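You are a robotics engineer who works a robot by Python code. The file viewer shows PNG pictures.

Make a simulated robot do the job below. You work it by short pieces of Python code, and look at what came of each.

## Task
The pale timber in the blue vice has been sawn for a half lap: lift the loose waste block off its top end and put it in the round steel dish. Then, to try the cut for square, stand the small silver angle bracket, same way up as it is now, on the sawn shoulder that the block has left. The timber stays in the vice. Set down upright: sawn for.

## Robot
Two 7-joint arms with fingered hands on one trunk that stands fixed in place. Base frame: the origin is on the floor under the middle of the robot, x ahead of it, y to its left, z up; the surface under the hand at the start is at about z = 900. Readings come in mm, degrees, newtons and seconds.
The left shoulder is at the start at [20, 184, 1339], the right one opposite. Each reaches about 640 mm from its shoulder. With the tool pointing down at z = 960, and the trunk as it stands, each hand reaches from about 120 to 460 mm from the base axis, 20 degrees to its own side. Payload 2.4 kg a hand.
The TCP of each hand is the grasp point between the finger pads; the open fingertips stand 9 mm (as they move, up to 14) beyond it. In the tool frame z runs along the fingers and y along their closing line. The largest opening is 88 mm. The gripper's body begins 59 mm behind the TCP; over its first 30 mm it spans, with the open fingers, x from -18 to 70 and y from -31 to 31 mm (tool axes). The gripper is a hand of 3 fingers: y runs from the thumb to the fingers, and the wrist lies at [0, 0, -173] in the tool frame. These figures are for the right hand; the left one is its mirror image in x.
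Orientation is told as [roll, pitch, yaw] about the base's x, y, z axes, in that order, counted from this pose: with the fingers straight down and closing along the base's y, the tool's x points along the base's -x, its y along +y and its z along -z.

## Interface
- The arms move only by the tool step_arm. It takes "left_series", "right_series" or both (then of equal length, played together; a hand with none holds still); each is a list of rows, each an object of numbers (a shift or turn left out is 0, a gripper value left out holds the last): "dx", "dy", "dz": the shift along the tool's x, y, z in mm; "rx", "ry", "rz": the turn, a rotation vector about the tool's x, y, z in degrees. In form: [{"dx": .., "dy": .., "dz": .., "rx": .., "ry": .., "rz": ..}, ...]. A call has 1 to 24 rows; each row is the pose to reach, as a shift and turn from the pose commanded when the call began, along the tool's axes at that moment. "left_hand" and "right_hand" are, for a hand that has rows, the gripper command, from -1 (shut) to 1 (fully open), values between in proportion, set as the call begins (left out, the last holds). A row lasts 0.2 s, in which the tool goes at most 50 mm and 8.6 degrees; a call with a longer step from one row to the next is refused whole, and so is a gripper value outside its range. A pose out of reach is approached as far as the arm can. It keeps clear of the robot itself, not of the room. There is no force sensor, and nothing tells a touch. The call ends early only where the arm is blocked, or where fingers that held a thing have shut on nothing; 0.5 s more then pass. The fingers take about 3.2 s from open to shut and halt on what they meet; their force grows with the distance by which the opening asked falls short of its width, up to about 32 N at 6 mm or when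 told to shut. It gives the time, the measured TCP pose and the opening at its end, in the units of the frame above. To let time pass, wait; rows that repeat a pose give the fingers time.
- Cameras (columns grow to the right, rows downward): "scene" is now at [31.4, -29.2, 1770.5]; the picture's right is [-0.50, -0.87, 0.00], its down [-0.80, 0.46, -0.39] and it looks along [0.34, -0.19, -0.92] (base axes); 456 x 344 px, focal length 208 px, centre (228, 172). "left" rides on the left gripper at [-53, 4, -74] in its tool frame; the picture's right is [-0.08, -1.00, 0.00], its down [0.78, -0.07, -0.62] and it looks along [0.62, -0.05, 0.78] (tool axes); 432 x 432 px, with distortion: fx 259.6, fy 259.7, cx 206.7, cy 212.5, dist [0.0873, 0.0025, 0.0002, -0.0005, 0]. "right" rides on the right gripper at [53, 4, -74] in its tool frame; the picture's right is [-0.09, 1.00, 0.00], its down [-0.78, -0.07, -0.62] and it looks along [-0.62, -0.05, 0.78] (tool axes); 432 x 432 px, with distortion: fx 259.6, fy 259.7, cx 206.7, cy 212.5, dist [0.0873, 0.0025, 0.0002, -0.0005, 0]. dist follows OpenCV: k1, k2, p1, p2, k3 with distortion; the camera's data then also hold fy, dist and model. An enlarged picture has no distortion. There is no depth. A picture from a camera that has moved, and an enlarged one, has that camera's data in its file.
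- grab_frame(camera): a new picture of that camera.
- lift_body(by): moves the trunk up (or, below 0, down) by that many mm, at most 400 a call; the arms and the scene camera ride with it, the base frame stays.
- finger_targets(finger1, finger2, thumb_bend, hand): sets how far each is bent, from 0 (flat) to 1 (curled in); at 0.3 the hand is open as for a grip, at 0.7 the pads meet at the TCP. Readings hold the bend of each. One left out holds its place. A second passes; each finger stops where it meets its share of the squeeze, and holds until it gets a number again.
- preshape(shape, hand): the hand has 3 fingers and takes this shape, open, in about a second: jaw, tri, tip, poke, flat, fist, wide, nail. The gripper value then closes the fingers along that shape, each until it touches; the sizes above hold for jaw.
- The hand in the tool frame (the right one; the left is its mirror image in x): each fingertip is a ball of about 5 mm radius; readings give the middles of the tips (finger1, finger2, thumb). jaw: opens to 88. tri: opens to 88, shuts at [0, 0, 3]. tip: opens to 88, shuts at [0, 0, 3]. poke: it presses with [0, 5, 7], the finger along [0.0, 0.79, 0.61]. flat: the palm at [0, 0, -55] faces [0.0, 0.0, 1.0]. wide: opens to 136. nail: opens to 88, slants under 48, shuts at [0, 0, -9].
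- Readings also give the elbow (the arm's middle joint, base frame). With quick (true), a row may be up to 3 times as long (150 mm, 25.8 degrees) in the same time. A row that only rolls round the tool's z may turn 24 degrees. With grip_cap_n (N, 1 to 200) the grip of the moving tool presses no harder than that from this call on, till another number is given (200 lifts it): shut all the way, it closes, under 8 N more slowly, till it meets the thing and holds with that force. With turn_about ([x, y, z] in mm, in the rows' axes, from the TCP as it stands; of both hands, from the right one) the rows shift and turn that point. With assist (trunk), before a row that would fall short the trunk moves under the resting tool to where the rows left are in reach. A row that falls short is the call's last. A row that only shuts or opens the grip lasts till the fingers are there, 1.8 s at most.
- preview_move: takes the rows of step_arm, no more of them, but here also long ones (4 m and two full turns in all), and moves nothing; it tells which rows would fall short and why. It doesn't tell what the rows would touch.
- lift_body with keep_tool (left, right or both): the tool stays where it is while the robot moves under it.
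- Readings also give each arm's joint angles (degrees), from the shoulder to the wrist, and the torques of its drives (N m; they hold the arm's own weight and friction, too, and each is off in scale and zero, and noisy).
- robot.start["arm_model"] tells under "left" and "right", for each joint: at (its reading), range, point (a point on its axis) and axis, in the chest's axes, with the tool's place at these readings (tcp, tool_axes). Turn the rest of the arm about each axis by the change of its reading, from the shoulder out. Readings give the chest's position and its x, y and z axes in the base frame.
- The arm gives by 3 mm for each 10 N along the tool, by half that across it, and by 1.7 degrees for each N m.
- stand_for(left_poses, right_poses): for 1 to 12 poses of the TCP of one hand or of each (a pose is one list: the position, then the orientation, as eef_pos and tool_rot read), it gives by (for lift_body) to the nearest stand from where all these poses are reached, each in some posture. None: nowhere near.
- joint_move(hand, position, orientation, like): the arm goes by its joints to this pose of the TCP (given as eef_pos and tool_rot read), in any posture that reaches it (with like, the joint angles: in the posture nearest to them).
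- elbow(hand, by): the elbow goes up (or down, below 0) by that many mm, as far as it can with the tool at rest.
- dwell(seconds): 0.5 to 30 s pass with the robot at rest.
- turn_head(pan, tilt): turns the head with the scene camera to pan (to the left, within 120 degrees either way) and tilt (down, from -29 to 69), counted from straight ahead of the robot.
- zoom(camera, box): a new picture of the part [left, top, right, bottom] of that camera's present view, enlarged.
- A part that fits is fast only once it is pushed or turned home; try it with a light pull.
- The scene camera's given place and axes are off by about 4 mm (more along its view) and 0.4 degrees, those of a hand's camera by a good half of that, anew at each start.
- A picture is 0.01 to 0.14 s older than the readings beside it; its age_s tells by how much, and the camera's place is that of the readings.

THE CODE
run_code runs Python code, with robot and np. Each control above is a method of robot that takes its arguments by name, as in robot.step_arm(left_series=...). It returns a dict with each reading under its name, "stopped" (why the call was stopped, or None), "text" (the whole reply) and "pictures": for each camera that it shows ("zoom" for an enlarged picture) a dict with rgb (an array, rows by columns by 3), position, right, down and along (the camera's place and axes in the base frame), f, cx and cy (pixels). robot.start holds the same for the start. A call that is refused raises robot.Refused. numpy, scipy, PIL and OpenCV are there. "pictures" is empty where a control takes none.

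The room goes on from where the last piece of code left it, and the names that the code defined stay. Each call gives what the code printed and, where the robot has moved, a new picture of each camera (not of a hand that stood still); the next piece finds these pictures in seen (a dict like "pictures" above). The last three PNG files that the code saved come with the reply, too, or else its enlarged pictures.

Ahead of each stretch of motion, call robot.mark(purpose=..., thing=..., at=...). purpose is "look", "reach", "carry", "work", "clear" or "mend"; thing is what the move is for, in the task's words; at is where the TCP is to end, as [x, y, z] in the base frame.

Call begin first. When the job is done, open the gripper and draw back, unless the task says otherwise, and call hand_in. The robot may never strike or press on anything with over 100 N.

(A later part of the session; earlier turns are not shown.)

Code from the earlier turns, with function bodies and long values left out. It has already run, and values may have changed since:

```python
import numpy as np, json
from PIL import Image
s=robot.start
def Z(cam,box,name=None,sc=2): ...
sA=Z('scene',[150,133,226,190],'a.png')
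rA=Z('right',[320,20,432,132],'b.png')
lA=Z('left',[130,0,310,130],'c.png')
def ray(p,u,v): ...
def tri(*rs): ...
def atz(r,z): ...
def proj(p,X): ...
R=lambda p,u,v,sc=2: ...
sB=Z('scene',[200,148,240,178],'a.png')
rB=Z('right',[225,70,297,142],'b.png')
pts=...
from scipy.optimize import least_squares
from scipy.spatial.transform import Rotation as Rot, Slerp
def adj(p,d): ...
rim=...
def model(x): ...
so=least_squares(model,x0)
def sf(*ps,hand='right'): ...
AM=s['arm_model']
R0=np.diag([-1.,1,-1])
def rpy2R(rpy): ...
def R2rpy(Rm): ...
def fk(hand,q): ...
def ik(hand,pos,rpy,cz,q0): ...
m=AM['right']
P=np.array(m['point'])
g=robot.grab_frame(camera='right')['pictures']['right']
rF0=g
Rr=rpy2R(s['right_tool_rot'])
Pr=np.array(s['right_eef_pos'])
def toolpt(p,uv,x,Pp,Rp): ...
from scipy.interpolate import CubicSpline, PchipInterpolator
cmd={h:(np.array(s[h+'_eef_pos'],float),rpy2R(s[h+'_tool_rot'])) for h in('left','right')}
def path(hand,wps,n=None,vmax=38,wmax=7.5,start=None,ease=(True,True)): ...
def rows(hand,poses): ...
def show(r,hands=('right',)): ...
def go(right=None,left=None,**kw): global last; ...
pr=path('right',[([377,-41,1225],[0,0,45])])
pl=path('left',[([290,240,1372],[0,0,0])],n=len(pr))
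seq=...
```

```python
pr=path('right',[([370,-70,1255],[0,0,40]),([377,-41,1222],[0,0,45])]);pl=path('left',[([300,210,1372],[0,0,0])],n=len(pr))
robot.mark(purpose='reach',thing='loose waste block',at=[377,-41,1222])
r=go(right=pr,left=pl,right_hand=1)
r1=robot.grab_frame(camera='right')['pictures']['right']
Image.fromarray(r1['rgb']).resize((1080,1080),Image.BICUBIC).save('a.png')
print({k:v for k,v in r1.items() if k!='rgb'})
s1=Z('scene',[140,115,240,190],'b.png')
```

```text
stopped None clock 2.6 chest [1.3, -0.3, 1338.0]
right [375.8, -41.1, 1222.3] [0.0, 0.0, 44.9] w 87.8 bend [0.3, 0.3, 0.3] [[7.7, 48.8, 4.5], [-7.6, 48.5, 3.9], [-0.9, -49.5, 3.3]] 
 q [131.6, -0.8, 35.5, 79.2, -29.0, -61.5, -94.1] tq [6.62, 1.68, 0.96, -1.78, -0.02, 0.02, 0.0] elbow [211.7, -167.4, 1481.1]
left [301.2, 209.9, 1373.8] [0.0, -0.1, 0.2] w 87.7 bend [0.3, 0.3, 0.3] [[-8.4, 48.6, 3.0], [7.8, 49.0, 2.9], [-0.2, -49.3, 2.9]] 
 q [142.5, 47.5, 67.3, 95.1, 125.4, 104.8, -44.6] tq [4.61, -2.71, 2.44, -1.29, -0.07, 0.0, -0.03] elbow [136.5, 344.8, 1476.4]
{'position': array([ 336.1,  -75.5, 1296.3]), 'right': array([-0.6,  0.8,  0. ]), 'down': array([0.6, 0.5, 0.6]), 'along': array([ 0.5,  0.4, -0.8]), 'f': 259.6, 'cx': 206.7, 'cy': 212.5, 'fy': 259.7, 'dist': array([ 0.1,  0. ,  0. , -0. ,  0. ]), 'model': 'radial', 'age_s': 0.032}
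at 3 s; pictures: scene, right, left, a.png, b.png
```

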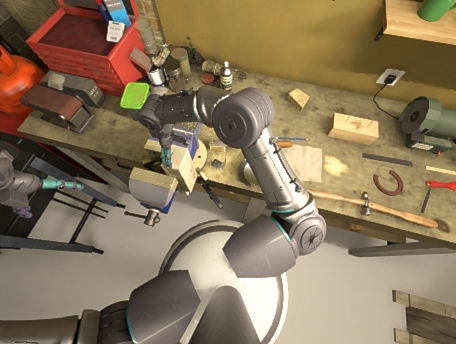

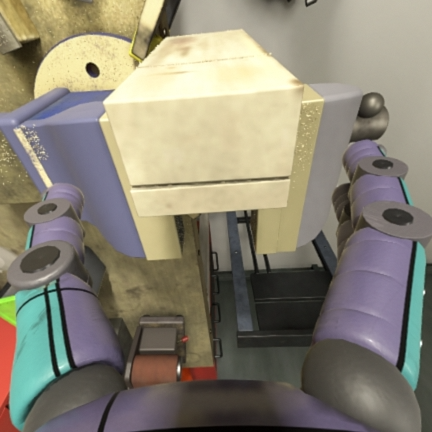

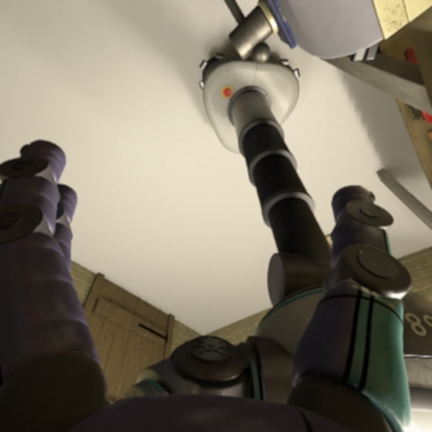

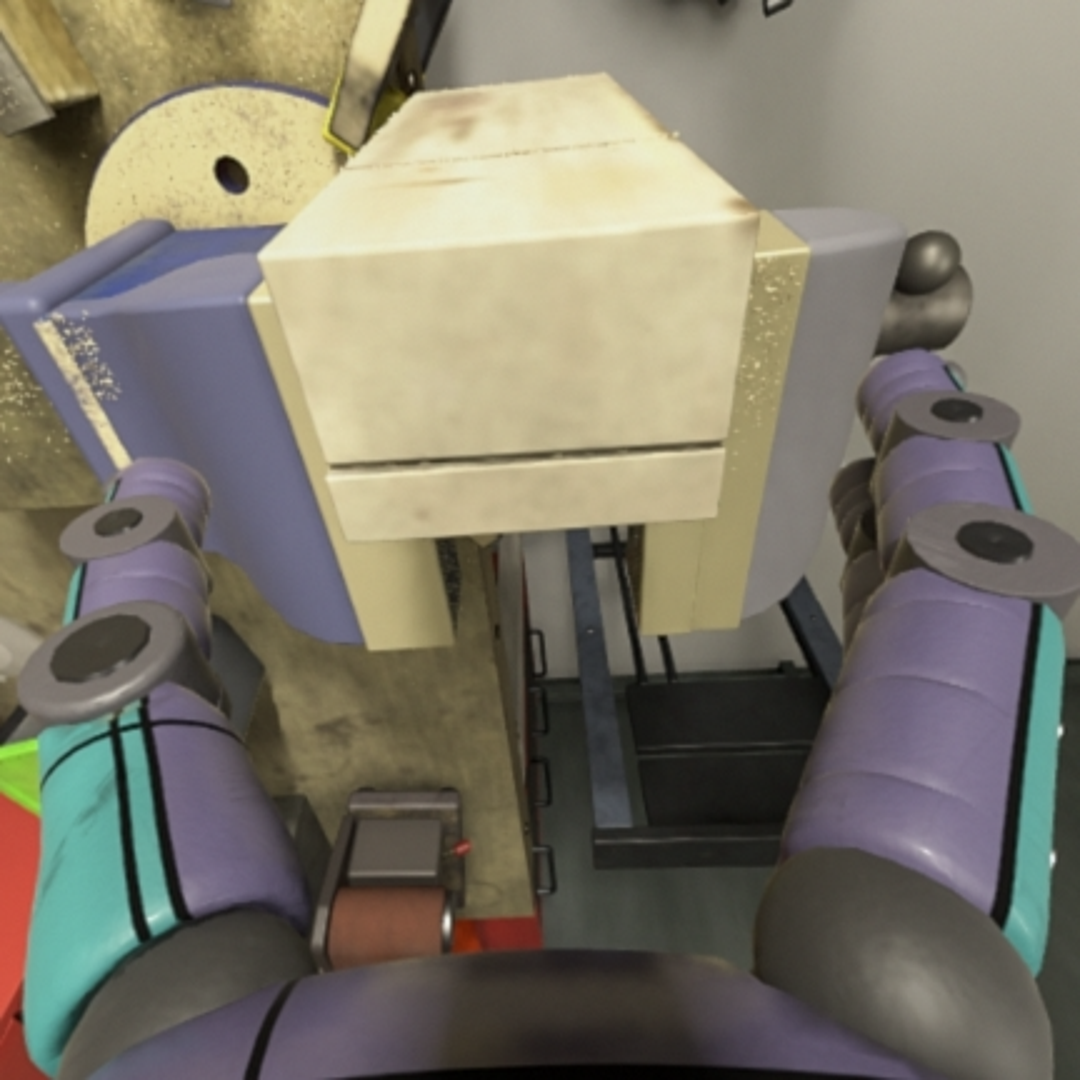

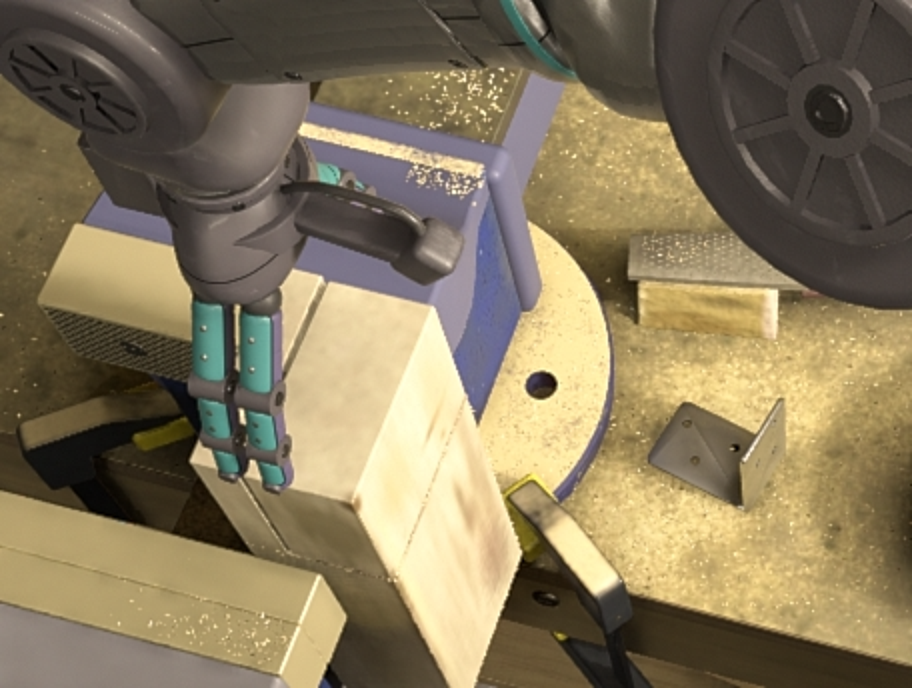

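```python
r1z=Z('right',[92,15,316,239],'a.png',sc=3)
pose1=(np.array(r['right_eef_pos']),rpy2R(r['right_tool_rot']))
for n,uv in dict(A=(724,441),B=(759,211),C=(259,259),D=(328,463)).items(): print(n,atz(R(r1,*uv,2.5),1183))
```

```text
A [ 360.8   -0.9 1183. ]
B [ 331.4  -29.8 1183. ]
C [ 388.3  -86.7 1183. ]
D [ 415.9  -58.8 1183. ]
at 3 s; pictures: a.png
```

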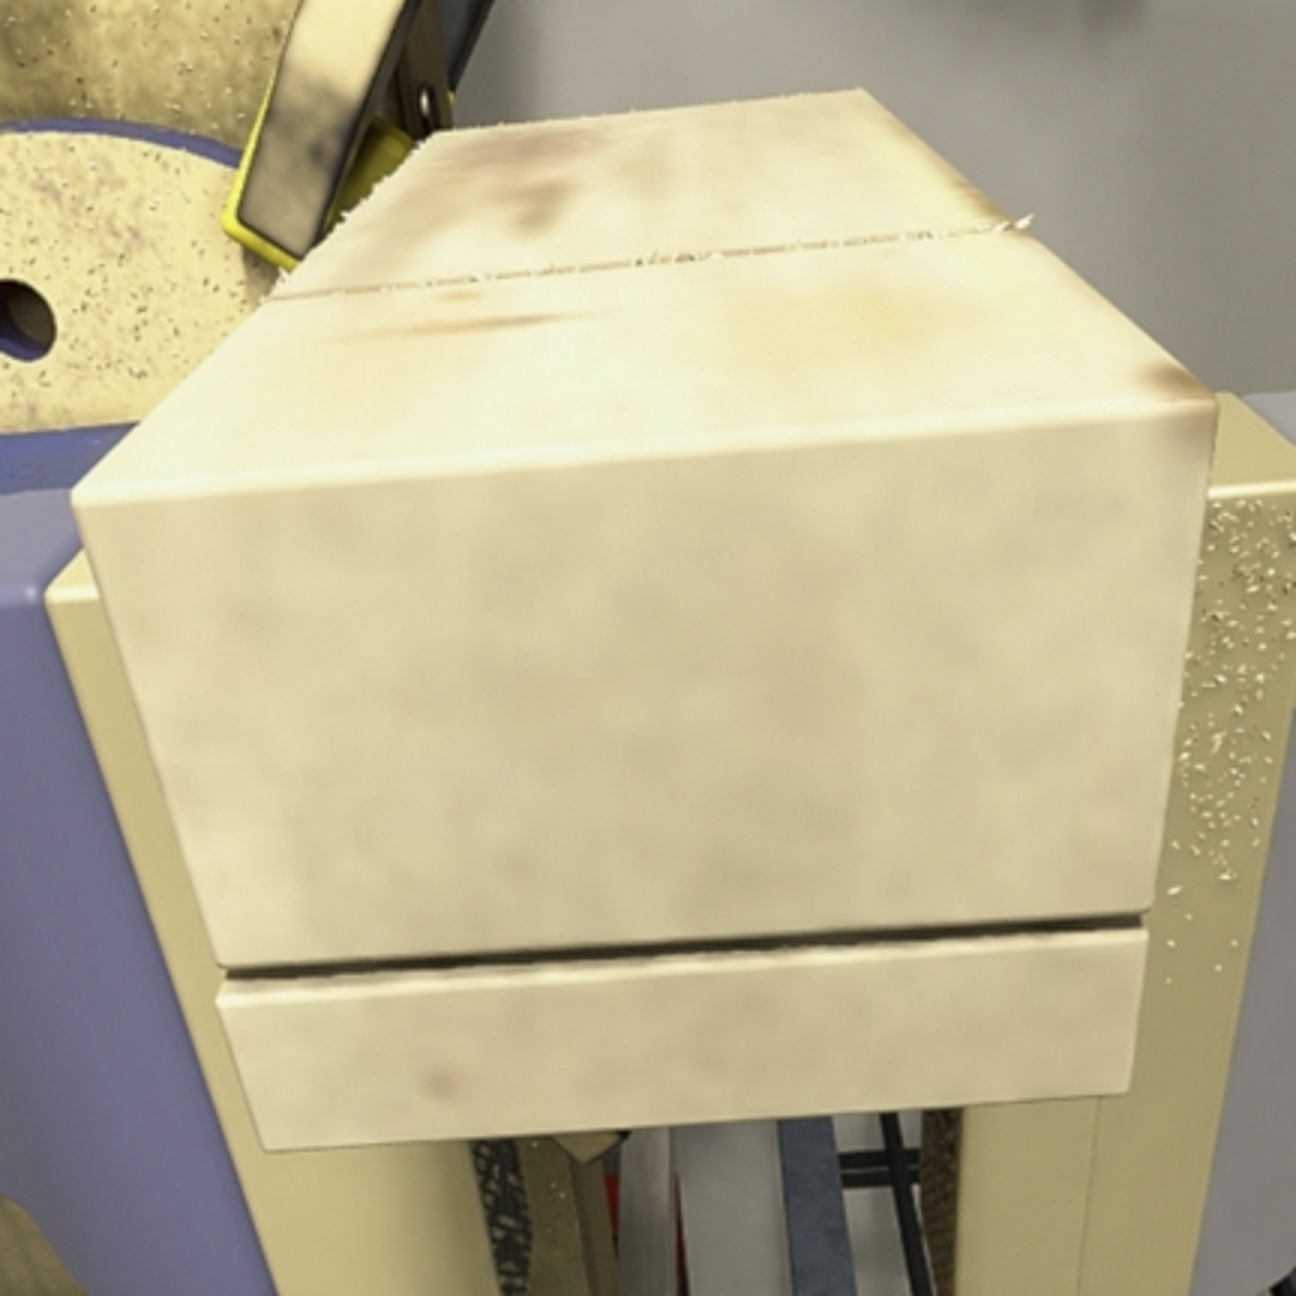

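```python
def adj(p,d):
    q=dict(p); C=np.array([p['right'],p['down'],p['along']]).T
    q['position']=p['position']+C@d[:3]; C2=C@Rot.from_rotvec(np.radians(d[3:6])).as_matrix()
    q['right'],q['down'],q['along']=C2.T
    return q
extra=[]
def model(x):
    cam={'s':x[0:6],'l':x[6:12],'r':x[12:18]}
    bx,by,bz,ba,L,W,H=x[18:25]; kx,ky,kz,ka,kL,kW,kH=x[25:32]; dx,dy,dz,dr=x[32:36]; zb=x[36]
    u=np.array([np.cos(np.radians(ba)),np.sin(np.radians(ba)),0]); v=np.array([-u[1],u[0],0]); c=np.array([bx,by,bz]); e=np.array([0,0,1.])
    A=c-u*L/2+v*W/2;B=c-u*L/2-v*W/2;C=c+u*L/2-v*W/2;D=c+u*L/2+v*W/2
    f=np.array([np.cos(np.radians(ka)),np.sin(np.radians(ka)),0]); g=np.array([-f[1],f[0],0]); k=np.array([kx,ky,kz])
    obs=[('s',sA,A,(203,411)),('s',sA,B,(346,446)),('s',sA,C,(449,189)),('s',sA,D,(312,157)),('s',sA,A-e*H,(260,512)),('s',sA,B-e*H,(402,547)),('s',sA,C-e*H,(496,308)),
     ('l',lA,A,(373,135)),('l',lA,B,(513,341)),('r',rA,C-e*H,(672,848)),('s',sA,C-e*zb,(567,512)),('r',rA,C-e*zb,(208,534)),('r',rA,B-e*zb,(606,167))]
    for X,uv in ((A,(1153,910)),(B,(1220,398)),(C,(68,495)),(D,(220,968)),(B-e*H,(1013,225)),(C-e*H,(266,300)),(B-e*zb,(862,89)),(C-e*zb,(432,132))):
        obs.append(('r',r1z,X,np.array(uv)*2/3))
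    P={'topn':k+g*kW/2+e*kH+f,'topf':k-g*kW/2+e*kH+f,'botn':k+g*kW/2,'botf':k-g*kW/2,'endn':k+g*kW/2+f*kL+e*2,'endf':k-g*kW/2+f*kL+e*2}
    for i,n in enumerate(['h1','h2','h3']): P[n]=np.array([x[37+2*i],x[38+2*i],kz+2])
    for n,X in P.items(): obs+=[('s',sB,X,pts[n][0]),('r',rB,X,pts[n][1])]
    for cn,p,n,uv in extra: obs.append((cn,p,P[n],uv))
    res=[]
    for cn,p,X,uv in obs:
        o,d=R(adj(p,cam[cn]),*uv); res+=list(np.cross(X-o,d)/0.5)
    for cn,(p,uvs) in rim.items():
        for uv in uvs:
            X=atz(R(adj(p,cam[cn]),*uv),dz); res.append((np.hypot(X[0]-dx,X[1]-dy)-dr)/1.0)
    res+=list(cam['s'][:3]/[3,3,5])+list(cam['s'][3:]/0.3)
    for cn in 'lr': res+=list(cam[cn][:3]/[1.8,1.8,3])+list(cam[cn][3:]/0.2)
    return np.array(res)
x0=so.x.copy();x0[:18]=0
so=least_squares(model,x0); sd=np.sqrt(np.diag(np.linalg.inv(so.jac.T@so.jac)))
np.set_printoptions(precision=2)
def rep(): print(so.cost,len(so.fun));print(so.x[:18].reshape(3,6),sd[12:18]);print('block',so.x[18:25],sd[18:25]);print('brk',so.x[25:32],sd[25:32]);print('dish',so.x[32:37],sd[32:37])
rep()
from PIL import ImageDraw
im=Image.fromarray(r1['rgb']).resize((1080,1080),Image.BICUBIC);dr=ImageDraw.Draw(im)
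for col,p in (('red',r1),('lime',adj(r1,so.x[12:18]))):
    for t in r['right_fingertips']:
        X=pose1[0]+pose1[1]@np.array(t); d=X-p['position'];d/=np.linalg.norm(d);a=np.cross(d,[0,0,1]);a/=np.linalg.norm(a);b=np.cross(d,a)
        dr.line([tuple(proj(p,X+5.3*(a*np.cos(w)+b*np.sin(w)))*2.5) for w in np.linspace(0,6.29,40)],fill=col,width=2)
im.save('a.png')
```

```text
33.56520884437853 156
[[ 2.16 -1.62  1.5   0.52 -0.02 -0.11]
 [ 1.28  1.3   3.28 -0.17 -0.15  0.11]
 [-1.3   1.56  3.16 -0.07  0.23 -0.06]] [1.01 1.27 1.9  0.09 0.12 0.12]
block [ 376.78  -43.15 1182.98  -45.04   79.39   40.39   68.98] [1.48 0.9  2.31 0.21 0.52 0.38 0.79]
brk [ 388.44 -214.03  901.8    31.83   59.     38.78   58.04] [1.67 1.04 3.69 0.29 0.48 0.36 0.97]
dish [ 290.81 -331.48  943.12   74.29  226.63] [1.41 1.46 3.75 0.47 1.65]
at 3 s; pictures: a.png
```

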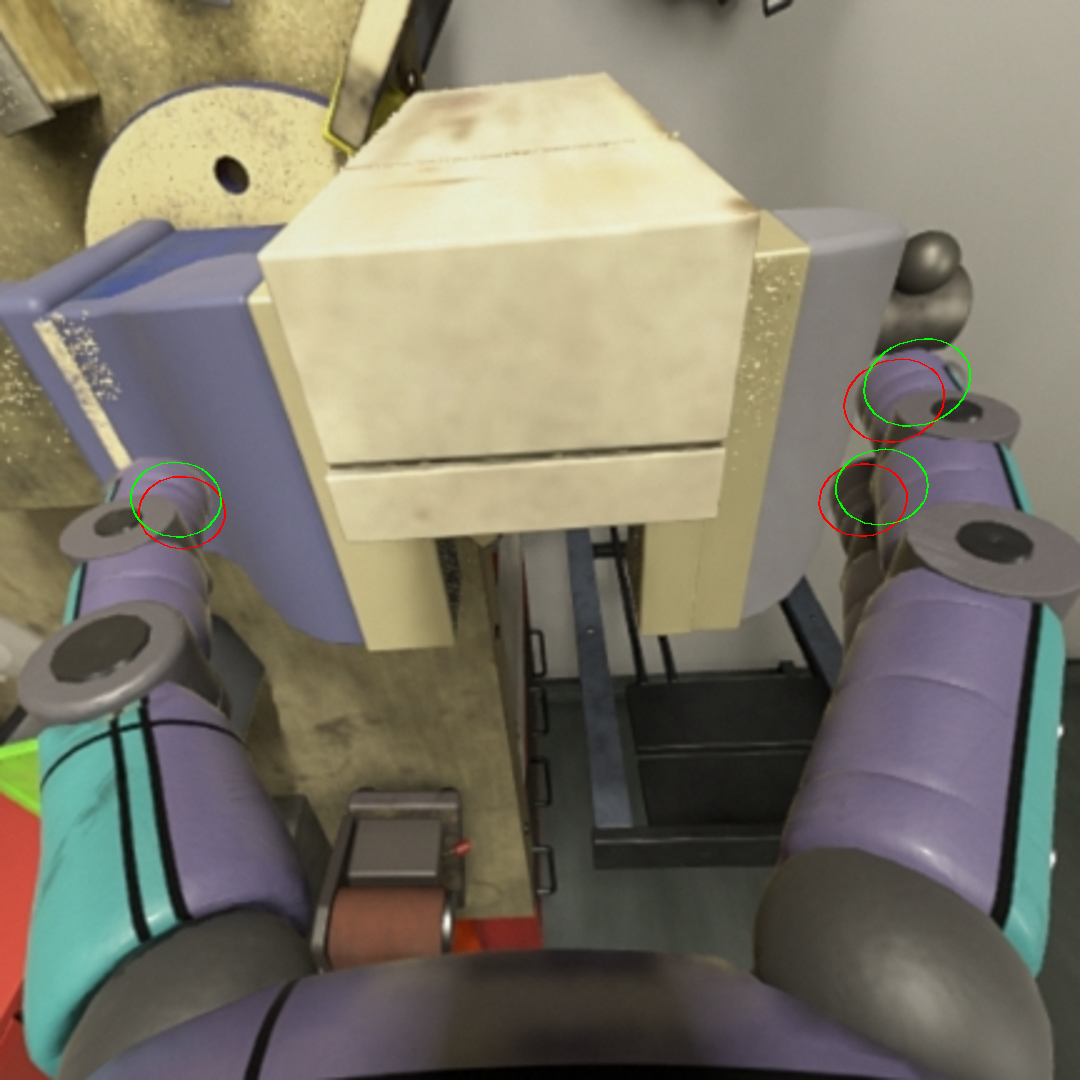

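```python
robot.mark(purpose='reach',thing='loose waste block',at=[376,-42.6,1175])
r=go(right=path('right',[([376,-42.6,1200],[0,0,45]),([376,-42.6,1175],[0,0,45])],vmax=16))
r2=robot.grab_frame(camera='right')['pictures']['right']
Image.fromarray(r2['rgb']).resize((1080,1080),Image.BICUBIC).save('a.png')
s2=Z('scene',[150,125,226,182],'b.png')
```

```text
stopped None clock 4.0 chest [1.5, -0.1, 1338.0]
right [375.6, -43.9, 1175.1] [0.0, -0.1, 44.9] w 87.8 bend [0.3, 0.3, 0.3] [[7.7, 48.8, 4.5], [-7.6, 48.5, 3.9], [-0.9, -49.5, 3.3]] 
 q [126.3, -2.1, 32.7, 81.6, -31.3, -53.4, -92.6] tq [6.81, 1.37, 1.01, -1.7, -0.06, -0.01, 0.0] elbow [226.4, -163.4, 1461.7]
at 4 s; pictures: scene, right, a.png, b.png
```

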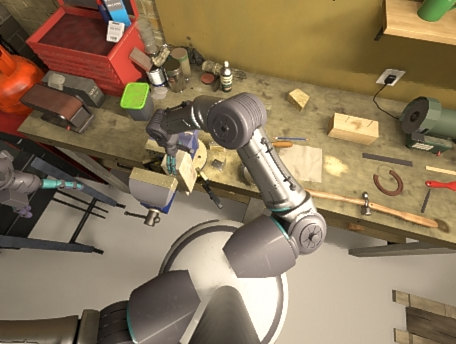

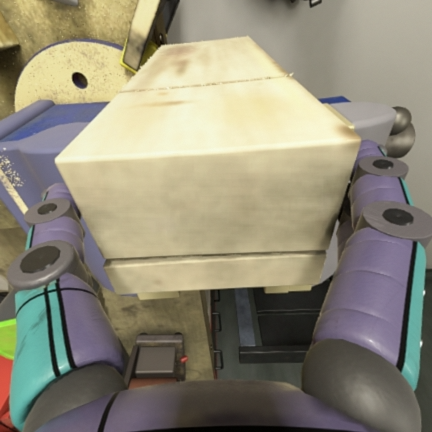

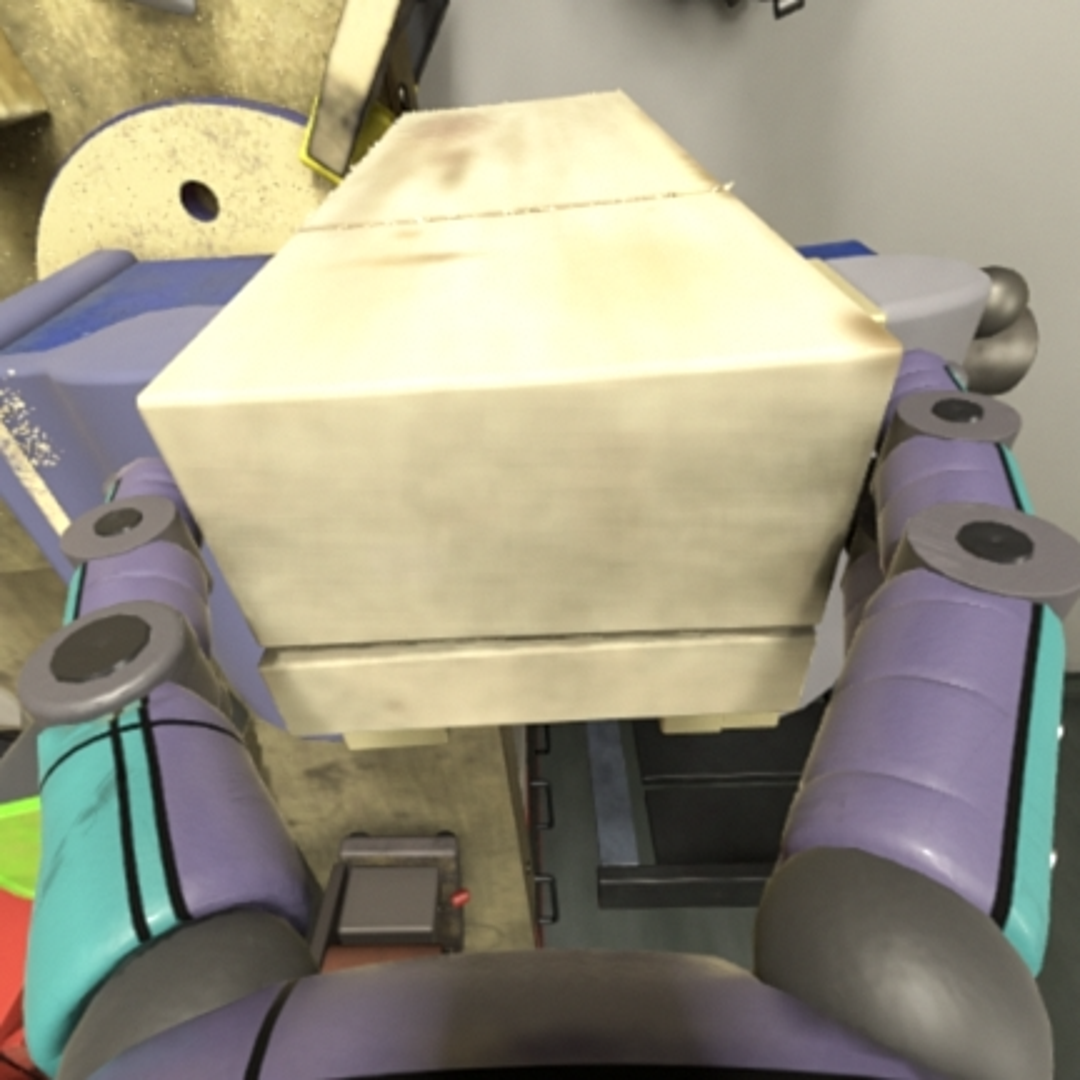

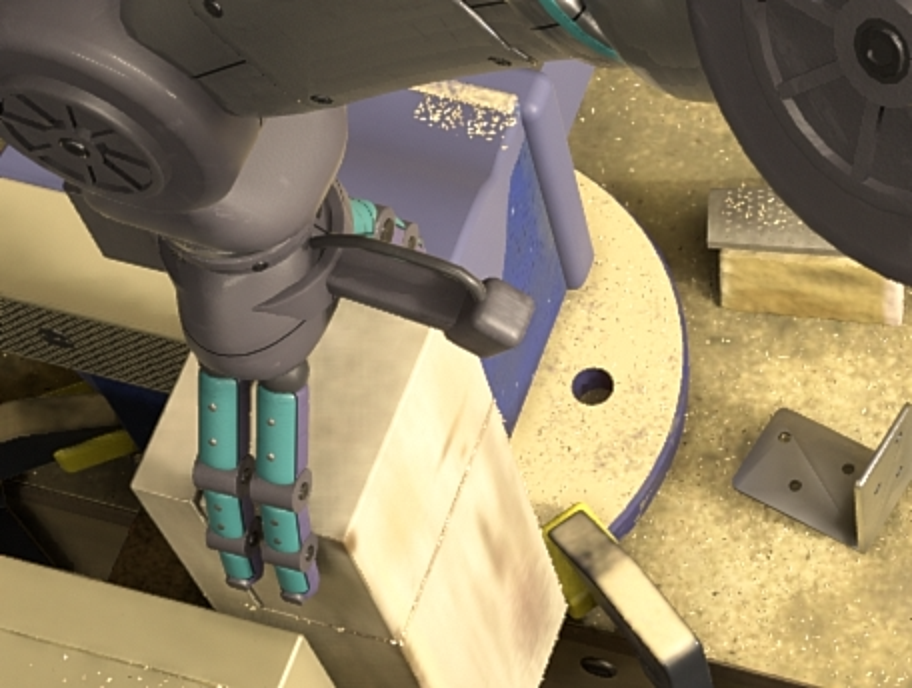

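```python
def pose(r): return np.array(r['right_eef_pos']),rpy2R(r['right_tool_rot'])
def blockfit(p,uvs,sc,ps,L=79.6,W=40.4,H=69):
    loc=dict(A=[-W/2,L/2,0],B=[W/2,L/2,0],C=[W/2,-L/2,0],D=[-W/2,-L/2,0],Bb=[W/2,L/2,H],Cb=[W/2,-L/2,H])
    pa=adj(p,so.x[12:18])
    def f(x):
        out=[]
        for n,uv in uvs.items():
            X=ps[0]+ps[1]@(x[:3]+Rot.from_rotvec(np.radians(x[3:])).apply(loc[n])); out+=list(proj(pa,X)-np.array(uv)/sc)
        return out
    o=least_squares(f,np.zeros(6)); return o.x,o.cost
print(blockfit(r2,dict(A=(818,624),B=(903,346),C=(135,403),D=(262,649),Bb=(725,189),Cb=(299,231)),2.5,pose(r)))
robot.mark(purpose='reach',thing='loose waste block',at=[376,-42.6,1175])
r=go(right=[cmd['right']],right_hand=-1,grip_cap_n=20)
r3=robot.grab_frame(camera='right')['pictures']['right']
Image.fromarray(r3['rgb']).resize((1080,1080),Image.BICUBIC).save('a.png')
```

```text
(array([-1.37,  0.61, -7.36,  0.06,  0.27,  0.27]), np.float64(3.9598949664188847))
stopped None clock 5.2 chest [1.5, -0.3, 1338.0]
right [375.7, -44.2, 1175.6] [0.0, -0.1, 44.9] w 77.8 bend [0.35, 0.35, 0.35] [[7.5, 42.9, 3.8], [-8.3, 43.5, 4.5], [0.6, -44.3, 3.4]] 
 q [126.4, -2.0, 32.7, 81.6, -31.3, -53.5, -92.7] tq [6.32, 0.7, 1.08, -1.51, 0.07, 0.01, -0.01] elbow [223.7, -161.3, 1461.2]
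at 5 s; pictures: scene, right, a.png
```

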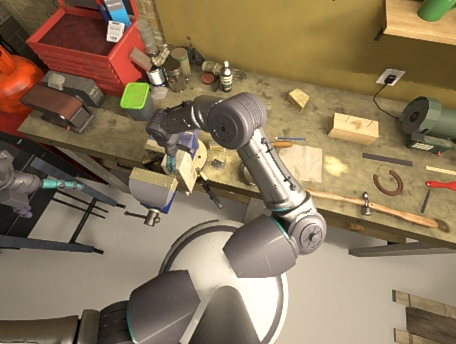

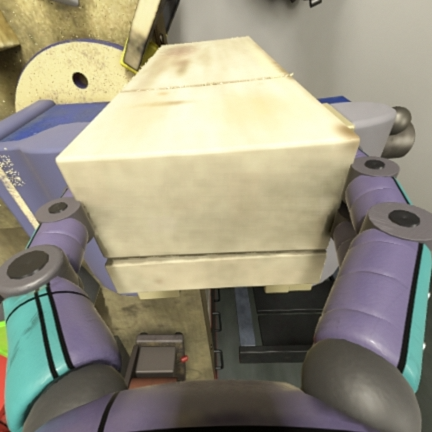

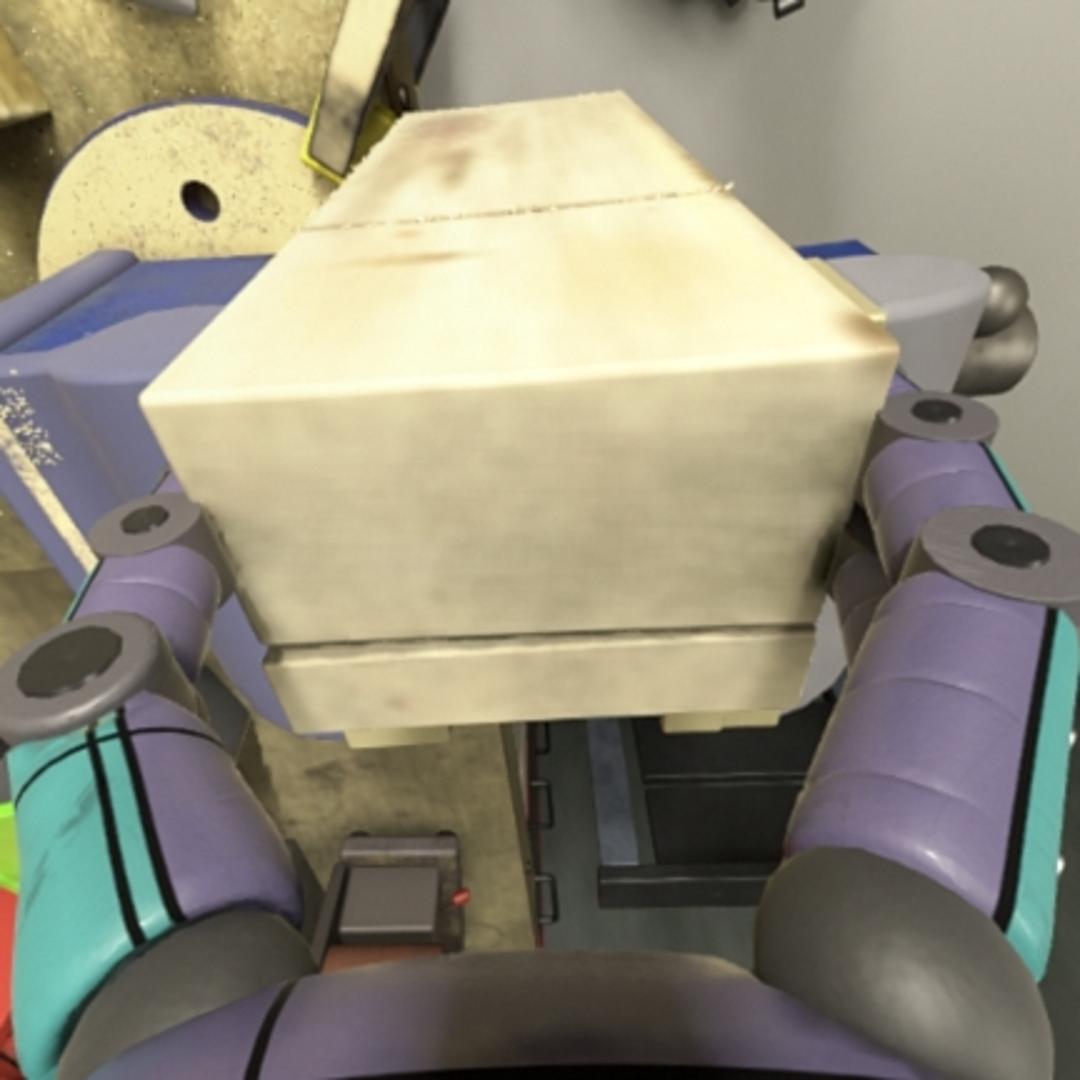

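```python
E=rpy2R([0,0,45]);A_=lambda *a:np.array(a,float)
p=[(A_(375.7,-42.9,1178),E),(A_(375,-43.6,1185),E),(A_(373,-45.8,1195),E)]
p+=path('right',[([362,-59,1207],[0,0,45]),([325,-125,1205],[0,0,45]),([294,-290,1115],[0,0,45]),([290,-332,1015],[0,0,45])],start=p[-1],vmax=36)
for a in p: print(a[0])
pv=robot.preview_move(right_series=rows('right',p));print(pv['text'])
if pv['text'].startswith('every row'):
    robot.mark(purpose='carry',thing='loose waste block',at=[290,-332,1015])
    r=go(right=p)
    r4=robot.grab_frame(camera='right')['pictures']['right']
    Image.fromarray(r4['rgb']).resize((1080,1080),Image.BICUBIC).save('a.png')
    s4=Z('scene',[150,133,226,190],'b.png')
    s4b=Z('scene',[215,130,315,205],'c.png')
```

```text
[ 375.7  -42.9 1178. ]
[ 375.   -43.6 1185. ]
[ 373.   -45.8 1195. ]
[ 367.65  -51.81 1202.57]
[ 355.06  -68.87 1206.93]
[ 337.3   -97.24 1206.19]
[ 324.13 -127.92 1204.81]
[ 315.82 -159.7  1198.63]
[ 309.26 -190.44 1187.14]
[ 303.92 -219.82 1172.02]
[ 299.52 -247.63 1153.91]
[ 295.99 -273.35 1132.78]
[ 293.4  -295.39 1107.78]
[ 291.58 -311.75 1078.66]
[ 290.42 -323.72 1047.43]
[ 290.05 -329.67 1025.8 ]
[ 290. -332. 1015.]
every row is in reach
right fingertips at the last pose, as now bent (base frame): [[254.0, -309.0, 1012.0], [266.0, -297.0, 1012.0], [322.0, -365.0, 1013.0]]
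stopped None clock 9.1 chest [1.4, -0.4, 1338.0]
right [289.4, -335.5, 1016.4] [0.0, -0.1, 44.9] w 76.9 bend [0.35, 0.35, 0.36] [[7.5, 42.9, 3.8], [-8.3, 43.5, 4.5], [0.0, -42.7, 2.6]] 
 q [115.0, 42.4, 2.4, 97.8, -59.7, -22.0, -115.8] tq [5.85, -2.28, 0.7, -0.67, -0.03, 0.01, 0.03] elbow [190.2, -343.4, 1389.8]
at 9 s; pictures: scene, right, a.png, b.png, c.png
```

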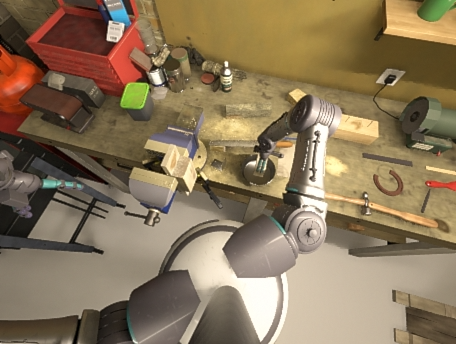

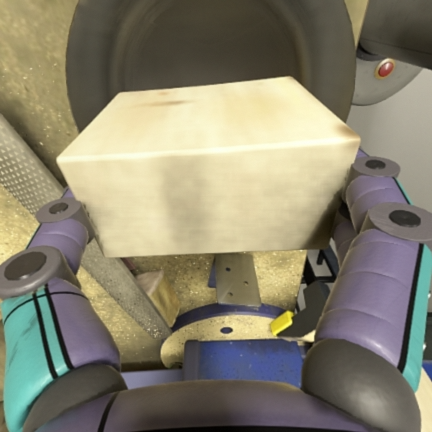

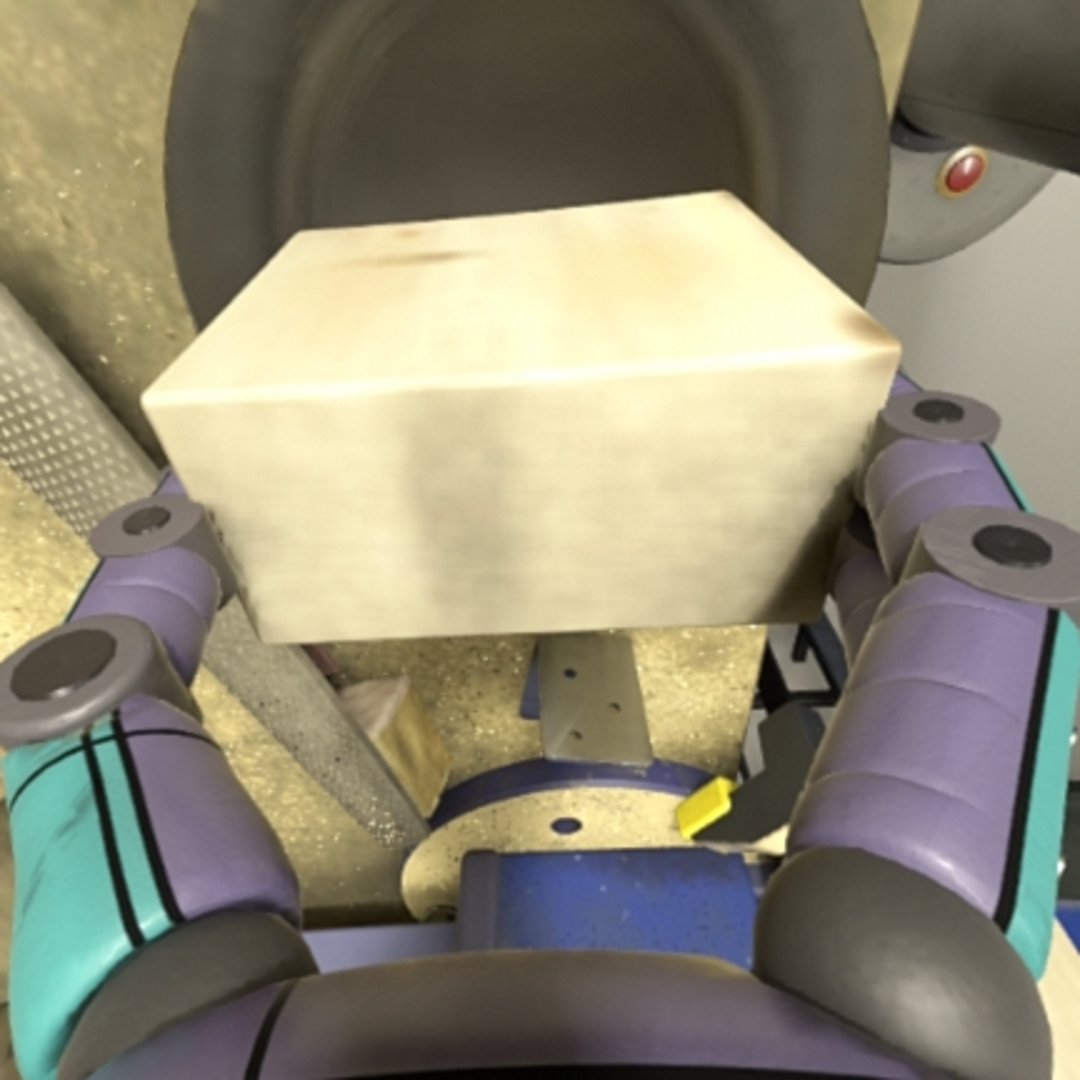

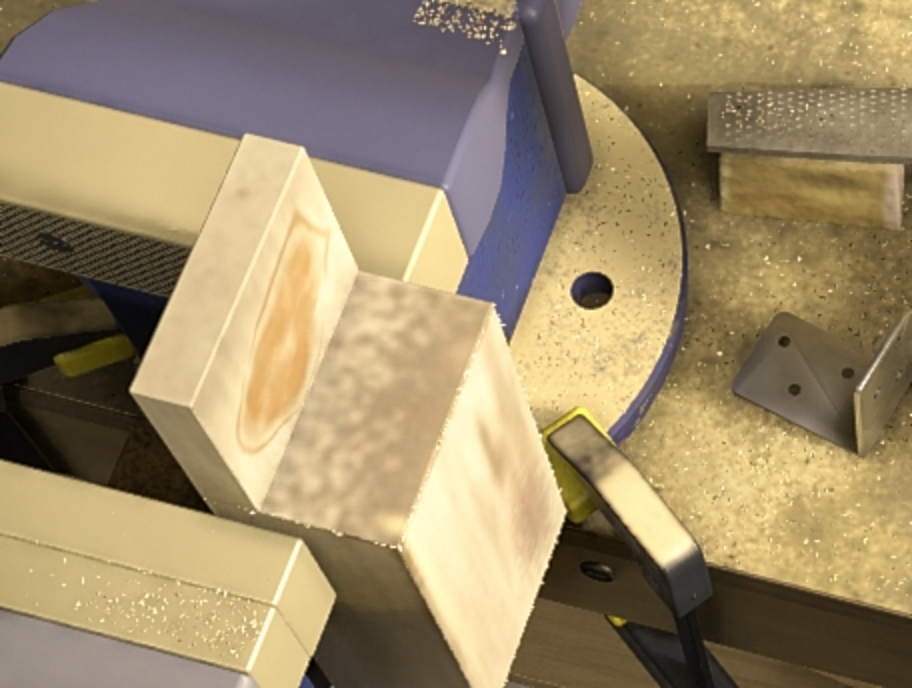

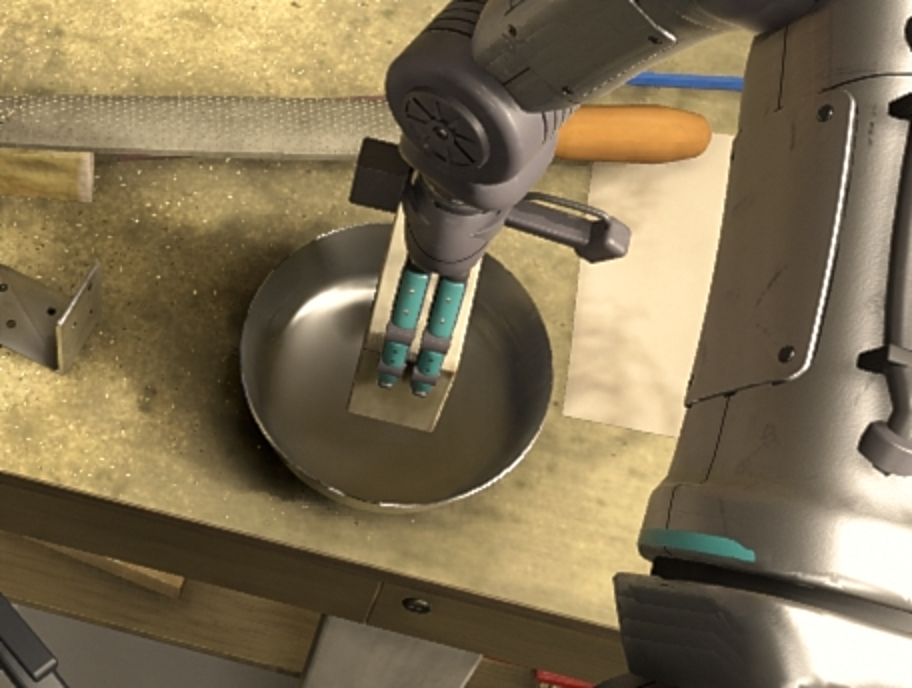

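```python
r4z=Z('right',[190,235,280,325],'a.png')
rim2=[('r',r4,[tuple(np.array(a)*2/2.5) for a in [(164,170),(196,332),(195,5),(889,190),(866,303),(864,5),(172,80),(881,95)]])]
m0=model
def model2(x):
    res=list(m0(x)); dx,dy,dz,dr=x[32:36]
    for cn,p,uvs in rim2:
        for uv in uvs:
            X=atz(R(adj(p,x[12:18]),*uv),dz); res.append((np.hypot(X[0]-dx,X[1]-dy)-dr)/1.0)
    return np.array(res)
extra[:]=[('r',r4,'topn',(654*.8,765*.8)),('r',r4,'topf',(542*.8,760*.8))]
so=least_squares(model2,so.x); sd=np.sqrt(np.diag(np.linalg.inv(so.jac.T@so.jac)));rep()
print(blockfit(r4,dict(A=(819,621),B=(902,346),C=(140,401),D=(264,644),Bb=(725,190),Cb=(299,231)),2.5,pose(r)))
```

```text
38.47200957651834 170
[[ 2.12 -1.11  0.57  0.56 -0.07 -0.25]
 [ 0.28  1.12  2.53 -0.13 -0.12  0.07]
 [-0.98  1.89  4.37 -0.09  0.32 -0.2 ]] [0.78 1.19 1.58 0.09 0.1  0.08]
block [ 377.48  -42.1  1181.91  -44.87   79.63   40.53   69.21] [0.79 0.64 1.94 0.18 0.34 0.33 0.66]
brk [ 389.59 -213.55  900.43   32.1    59.12   38.97   58.38] [0.73 0.76 2.18 0.27 0.39 0.28 0.92]
dish [ 291.77 -331.31  942.22   74.47  227.29] [0.75 0.78 2.11 0.28 1.03]
(array([-1.97,  0.33, -6.2 ,  0.19,  0.26,  0.35]), np.float64(6.792352035576314))
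at 9 s; pictures: a.png
```

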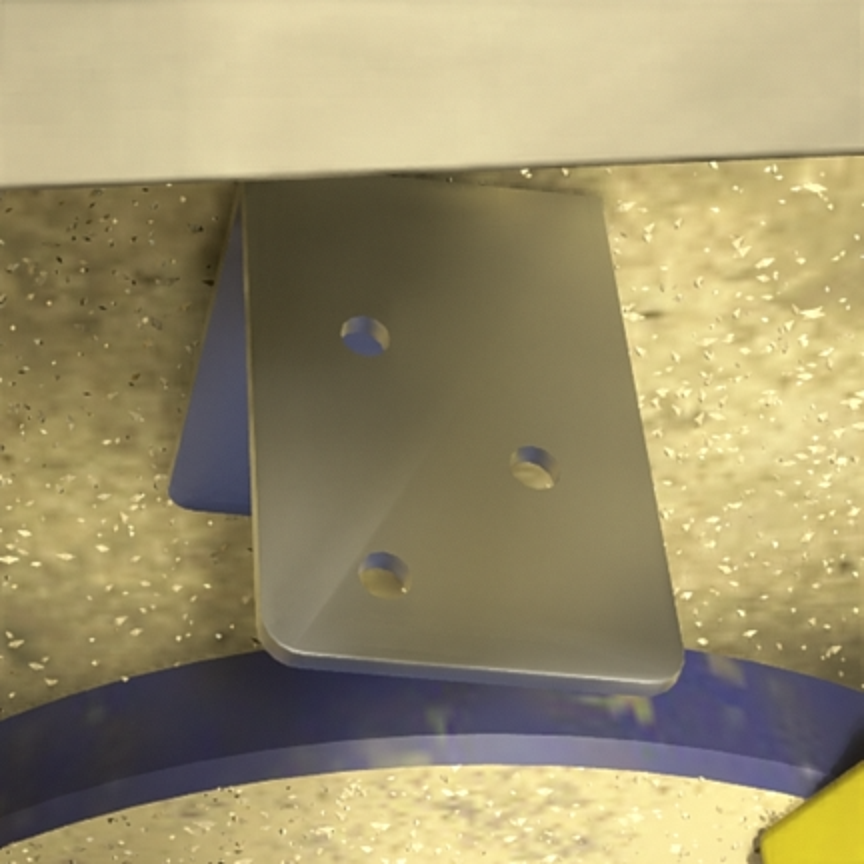

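```python
def sync(): cmd['right']=pose(last)
sync()
robot.mark(purpose='carry',thing='loose waste block',at=[290.4,-333,964])
p=[(A_(289.6,-335,1008),E),(A_(290,-334,994),E),(A_(290.4,-333,980),E),(A_(290.4,-333,971),E),(A_(290.4,-333,966.5),E),(A_(290.4,-333,964),E)]
r=go(right=p)
r5=robot.grab_frame(camera='right')['pictures']['right']
Image.fromarray(r5['rgb']).resize((1080,1080),Image.BICUBIC).save('a.png')
s5=Z('scene',[230,148,290,193],'b.png')
```

```text
stopped None clock 10.6 chest [1.2, -0.1, 1338.1]
right [292.0, -330.6, 966.3] [0.0, -0.1, 44.9] w 76.5 bend [0.35, 0.35, 0.36] [[7.5, 42.9, 3.8], [-8.3, 43.5, 4.5], [0.0, -42.7, 2.6]] 
 q [99.6, 40.3, 9.3, 87.8, -58.3, -18.2, -116.5] tq [4.76, -0.29, 0.7, -0.52, 0.0, -0.02, -0.06] elbow [206.2, -337.0, 1344.1]
at 11 s; pictures: scene, right, a.png, b.png
```

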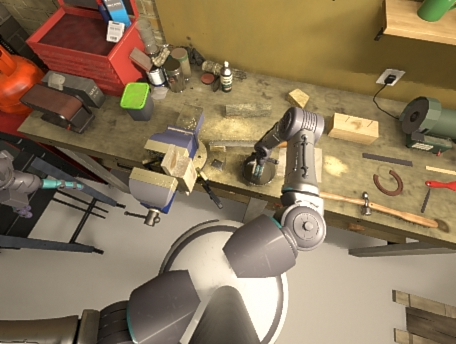

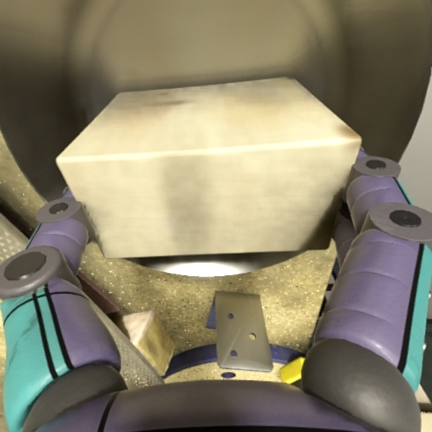

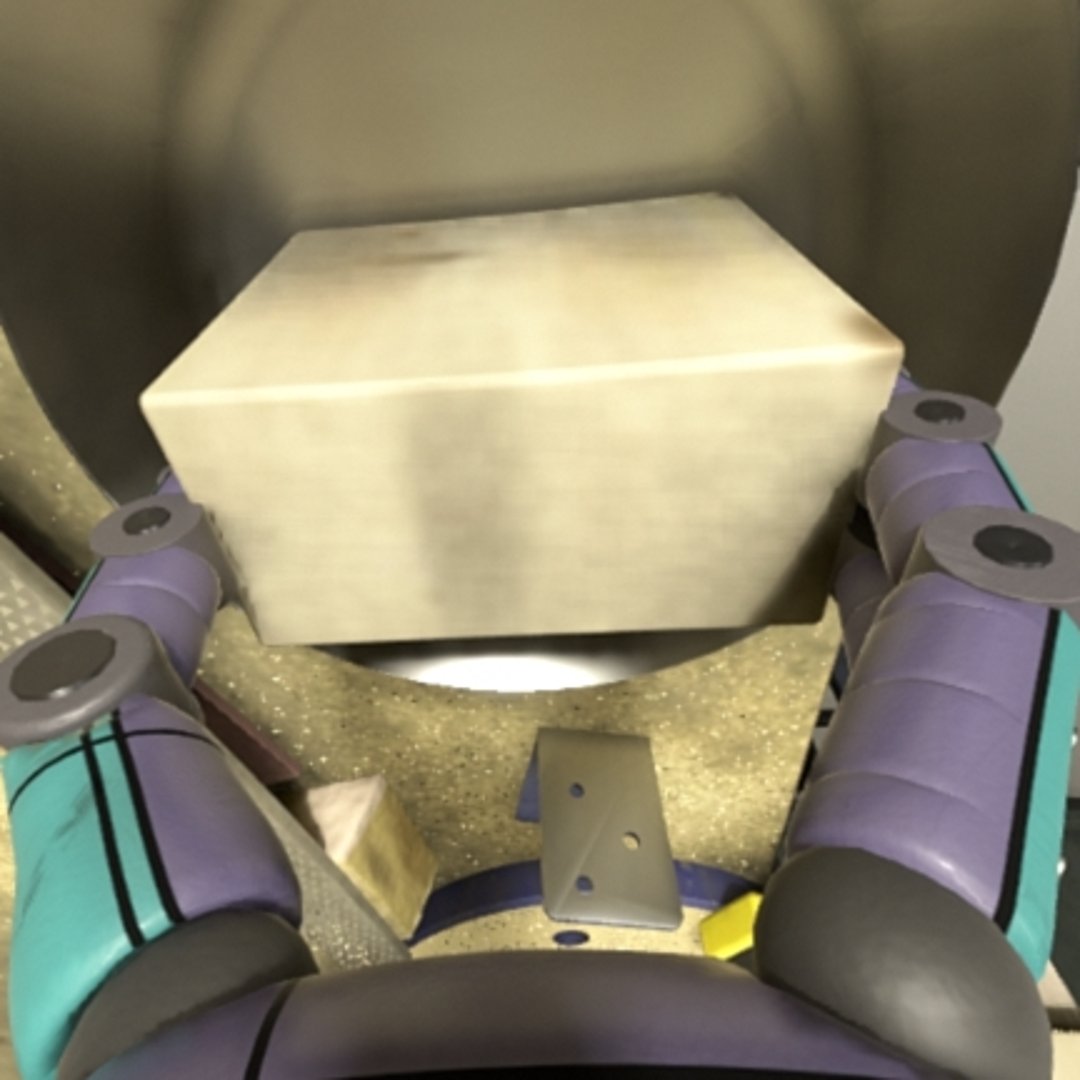

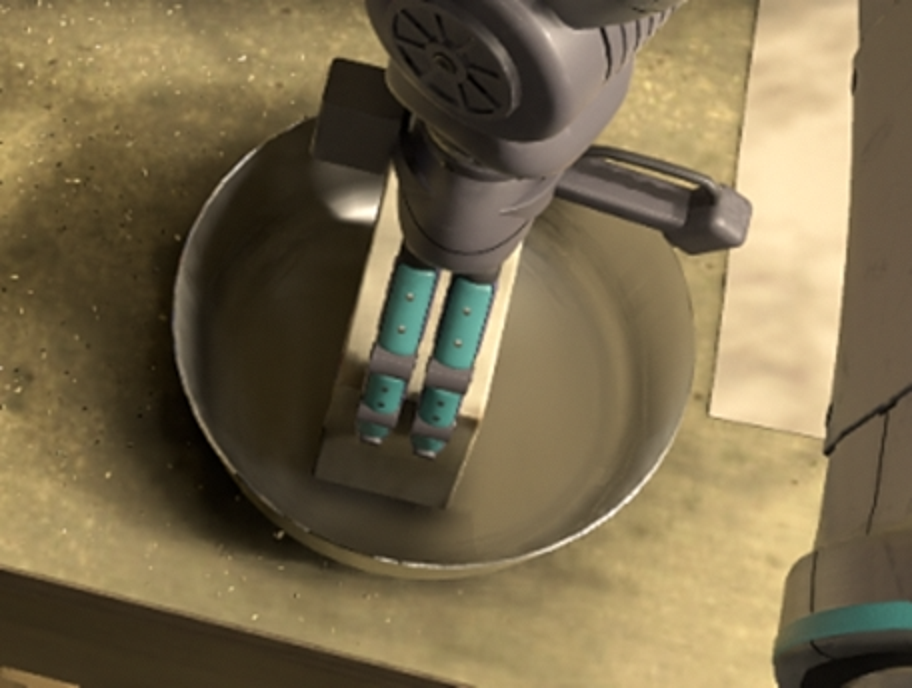

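```python
r5z=Z('right',[195,280,290,375])
sync();P0=cmd['right'][0];E5=cmd['right'][1]
robot.mark(purpose='clear',thing='loose waste block',at=[292,-330.6,1000])
r=go(right=[(P0,E5)]+[(P0+[0,0,dz],E5) for dz in (5,17,34)],right_hand=1)
sync()
p=path('right',[([318,-300,1015],[0,0,15]),([385,-220,1010],[0,0,-50]),([390.5,-213,988],[0,0,-57.9])],wmax=8)
pv=robot.preview_move(right_series=rows('right',p));print(len(p),pv['text'])
if pv['text'].startswith('every row') and r['right_width']>85:
    robot.mark(purpose='reach',thing='small silver angle bracket',at=[390.5,-213,988])
    r=go(right=p,right_hand=-0.25)
    r6=robot.grab_frame(camera='right')['pictures']['right']
    Image.fromarray(r6['rgb']).resize((1080,1080),Image.BICUBIC).save('a.png')
    s6=Z('scene',[190,125,290,200],'b.png')
    Image.fromarray(r5z['rgb']).resize((864,864),Image.BICUBIC).save('c.png')
```

```text
stopped None clock 12.7 chest [1.4, -0.3, 1338.0]
right [290.5, -330.1, 997.1] [0.0, -0.1, 44.9] w 87.7 bend [0.3, 0.31, 0.3] [[7.9, 49.0, 3.4], [-8.1, 48.4, 4.0], [-0.3, -50.0, 3.2]] 
 q [109.5, 41.0, 4.6, 94.8, -59.2, -20.0, -115.2] tq [4.92, -1.82, 0.89, -1.19, 0.04, -0.08, -0.06] elbow [200.7, -340.8, 1373.2]
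15 every row is in reach
right fingertips at the last pose, as now bent (base frame): [[428.0, -181.0, 983.0], [436.0, -195.0, 983.0], [349.0, -240.0, 985.0]]
stopped None clock 16.2 chest [1.5, -0.3, 1338.0]
right [390.9, -213.8, 987.3] [-0.1, 0.1, -57.7] w 32.8 bend [0.55, 0.55, 0.55] [[7.7, 22.1, 3.2], [-7.6, 21.7, 3.2], [0.5, -22.9, 3.4]] 
 q [96.6, 7.3, 3.9, 67.1, -9.4, -30.0, -31.0] tq [6.9, 0.4, 0.37, -1.75, -0.07, 0.02, -0.05] elbow [256.8, -213.6, 1336.2]
at 16 s; pictures: scene, right, a.png, b.png, c.png
```

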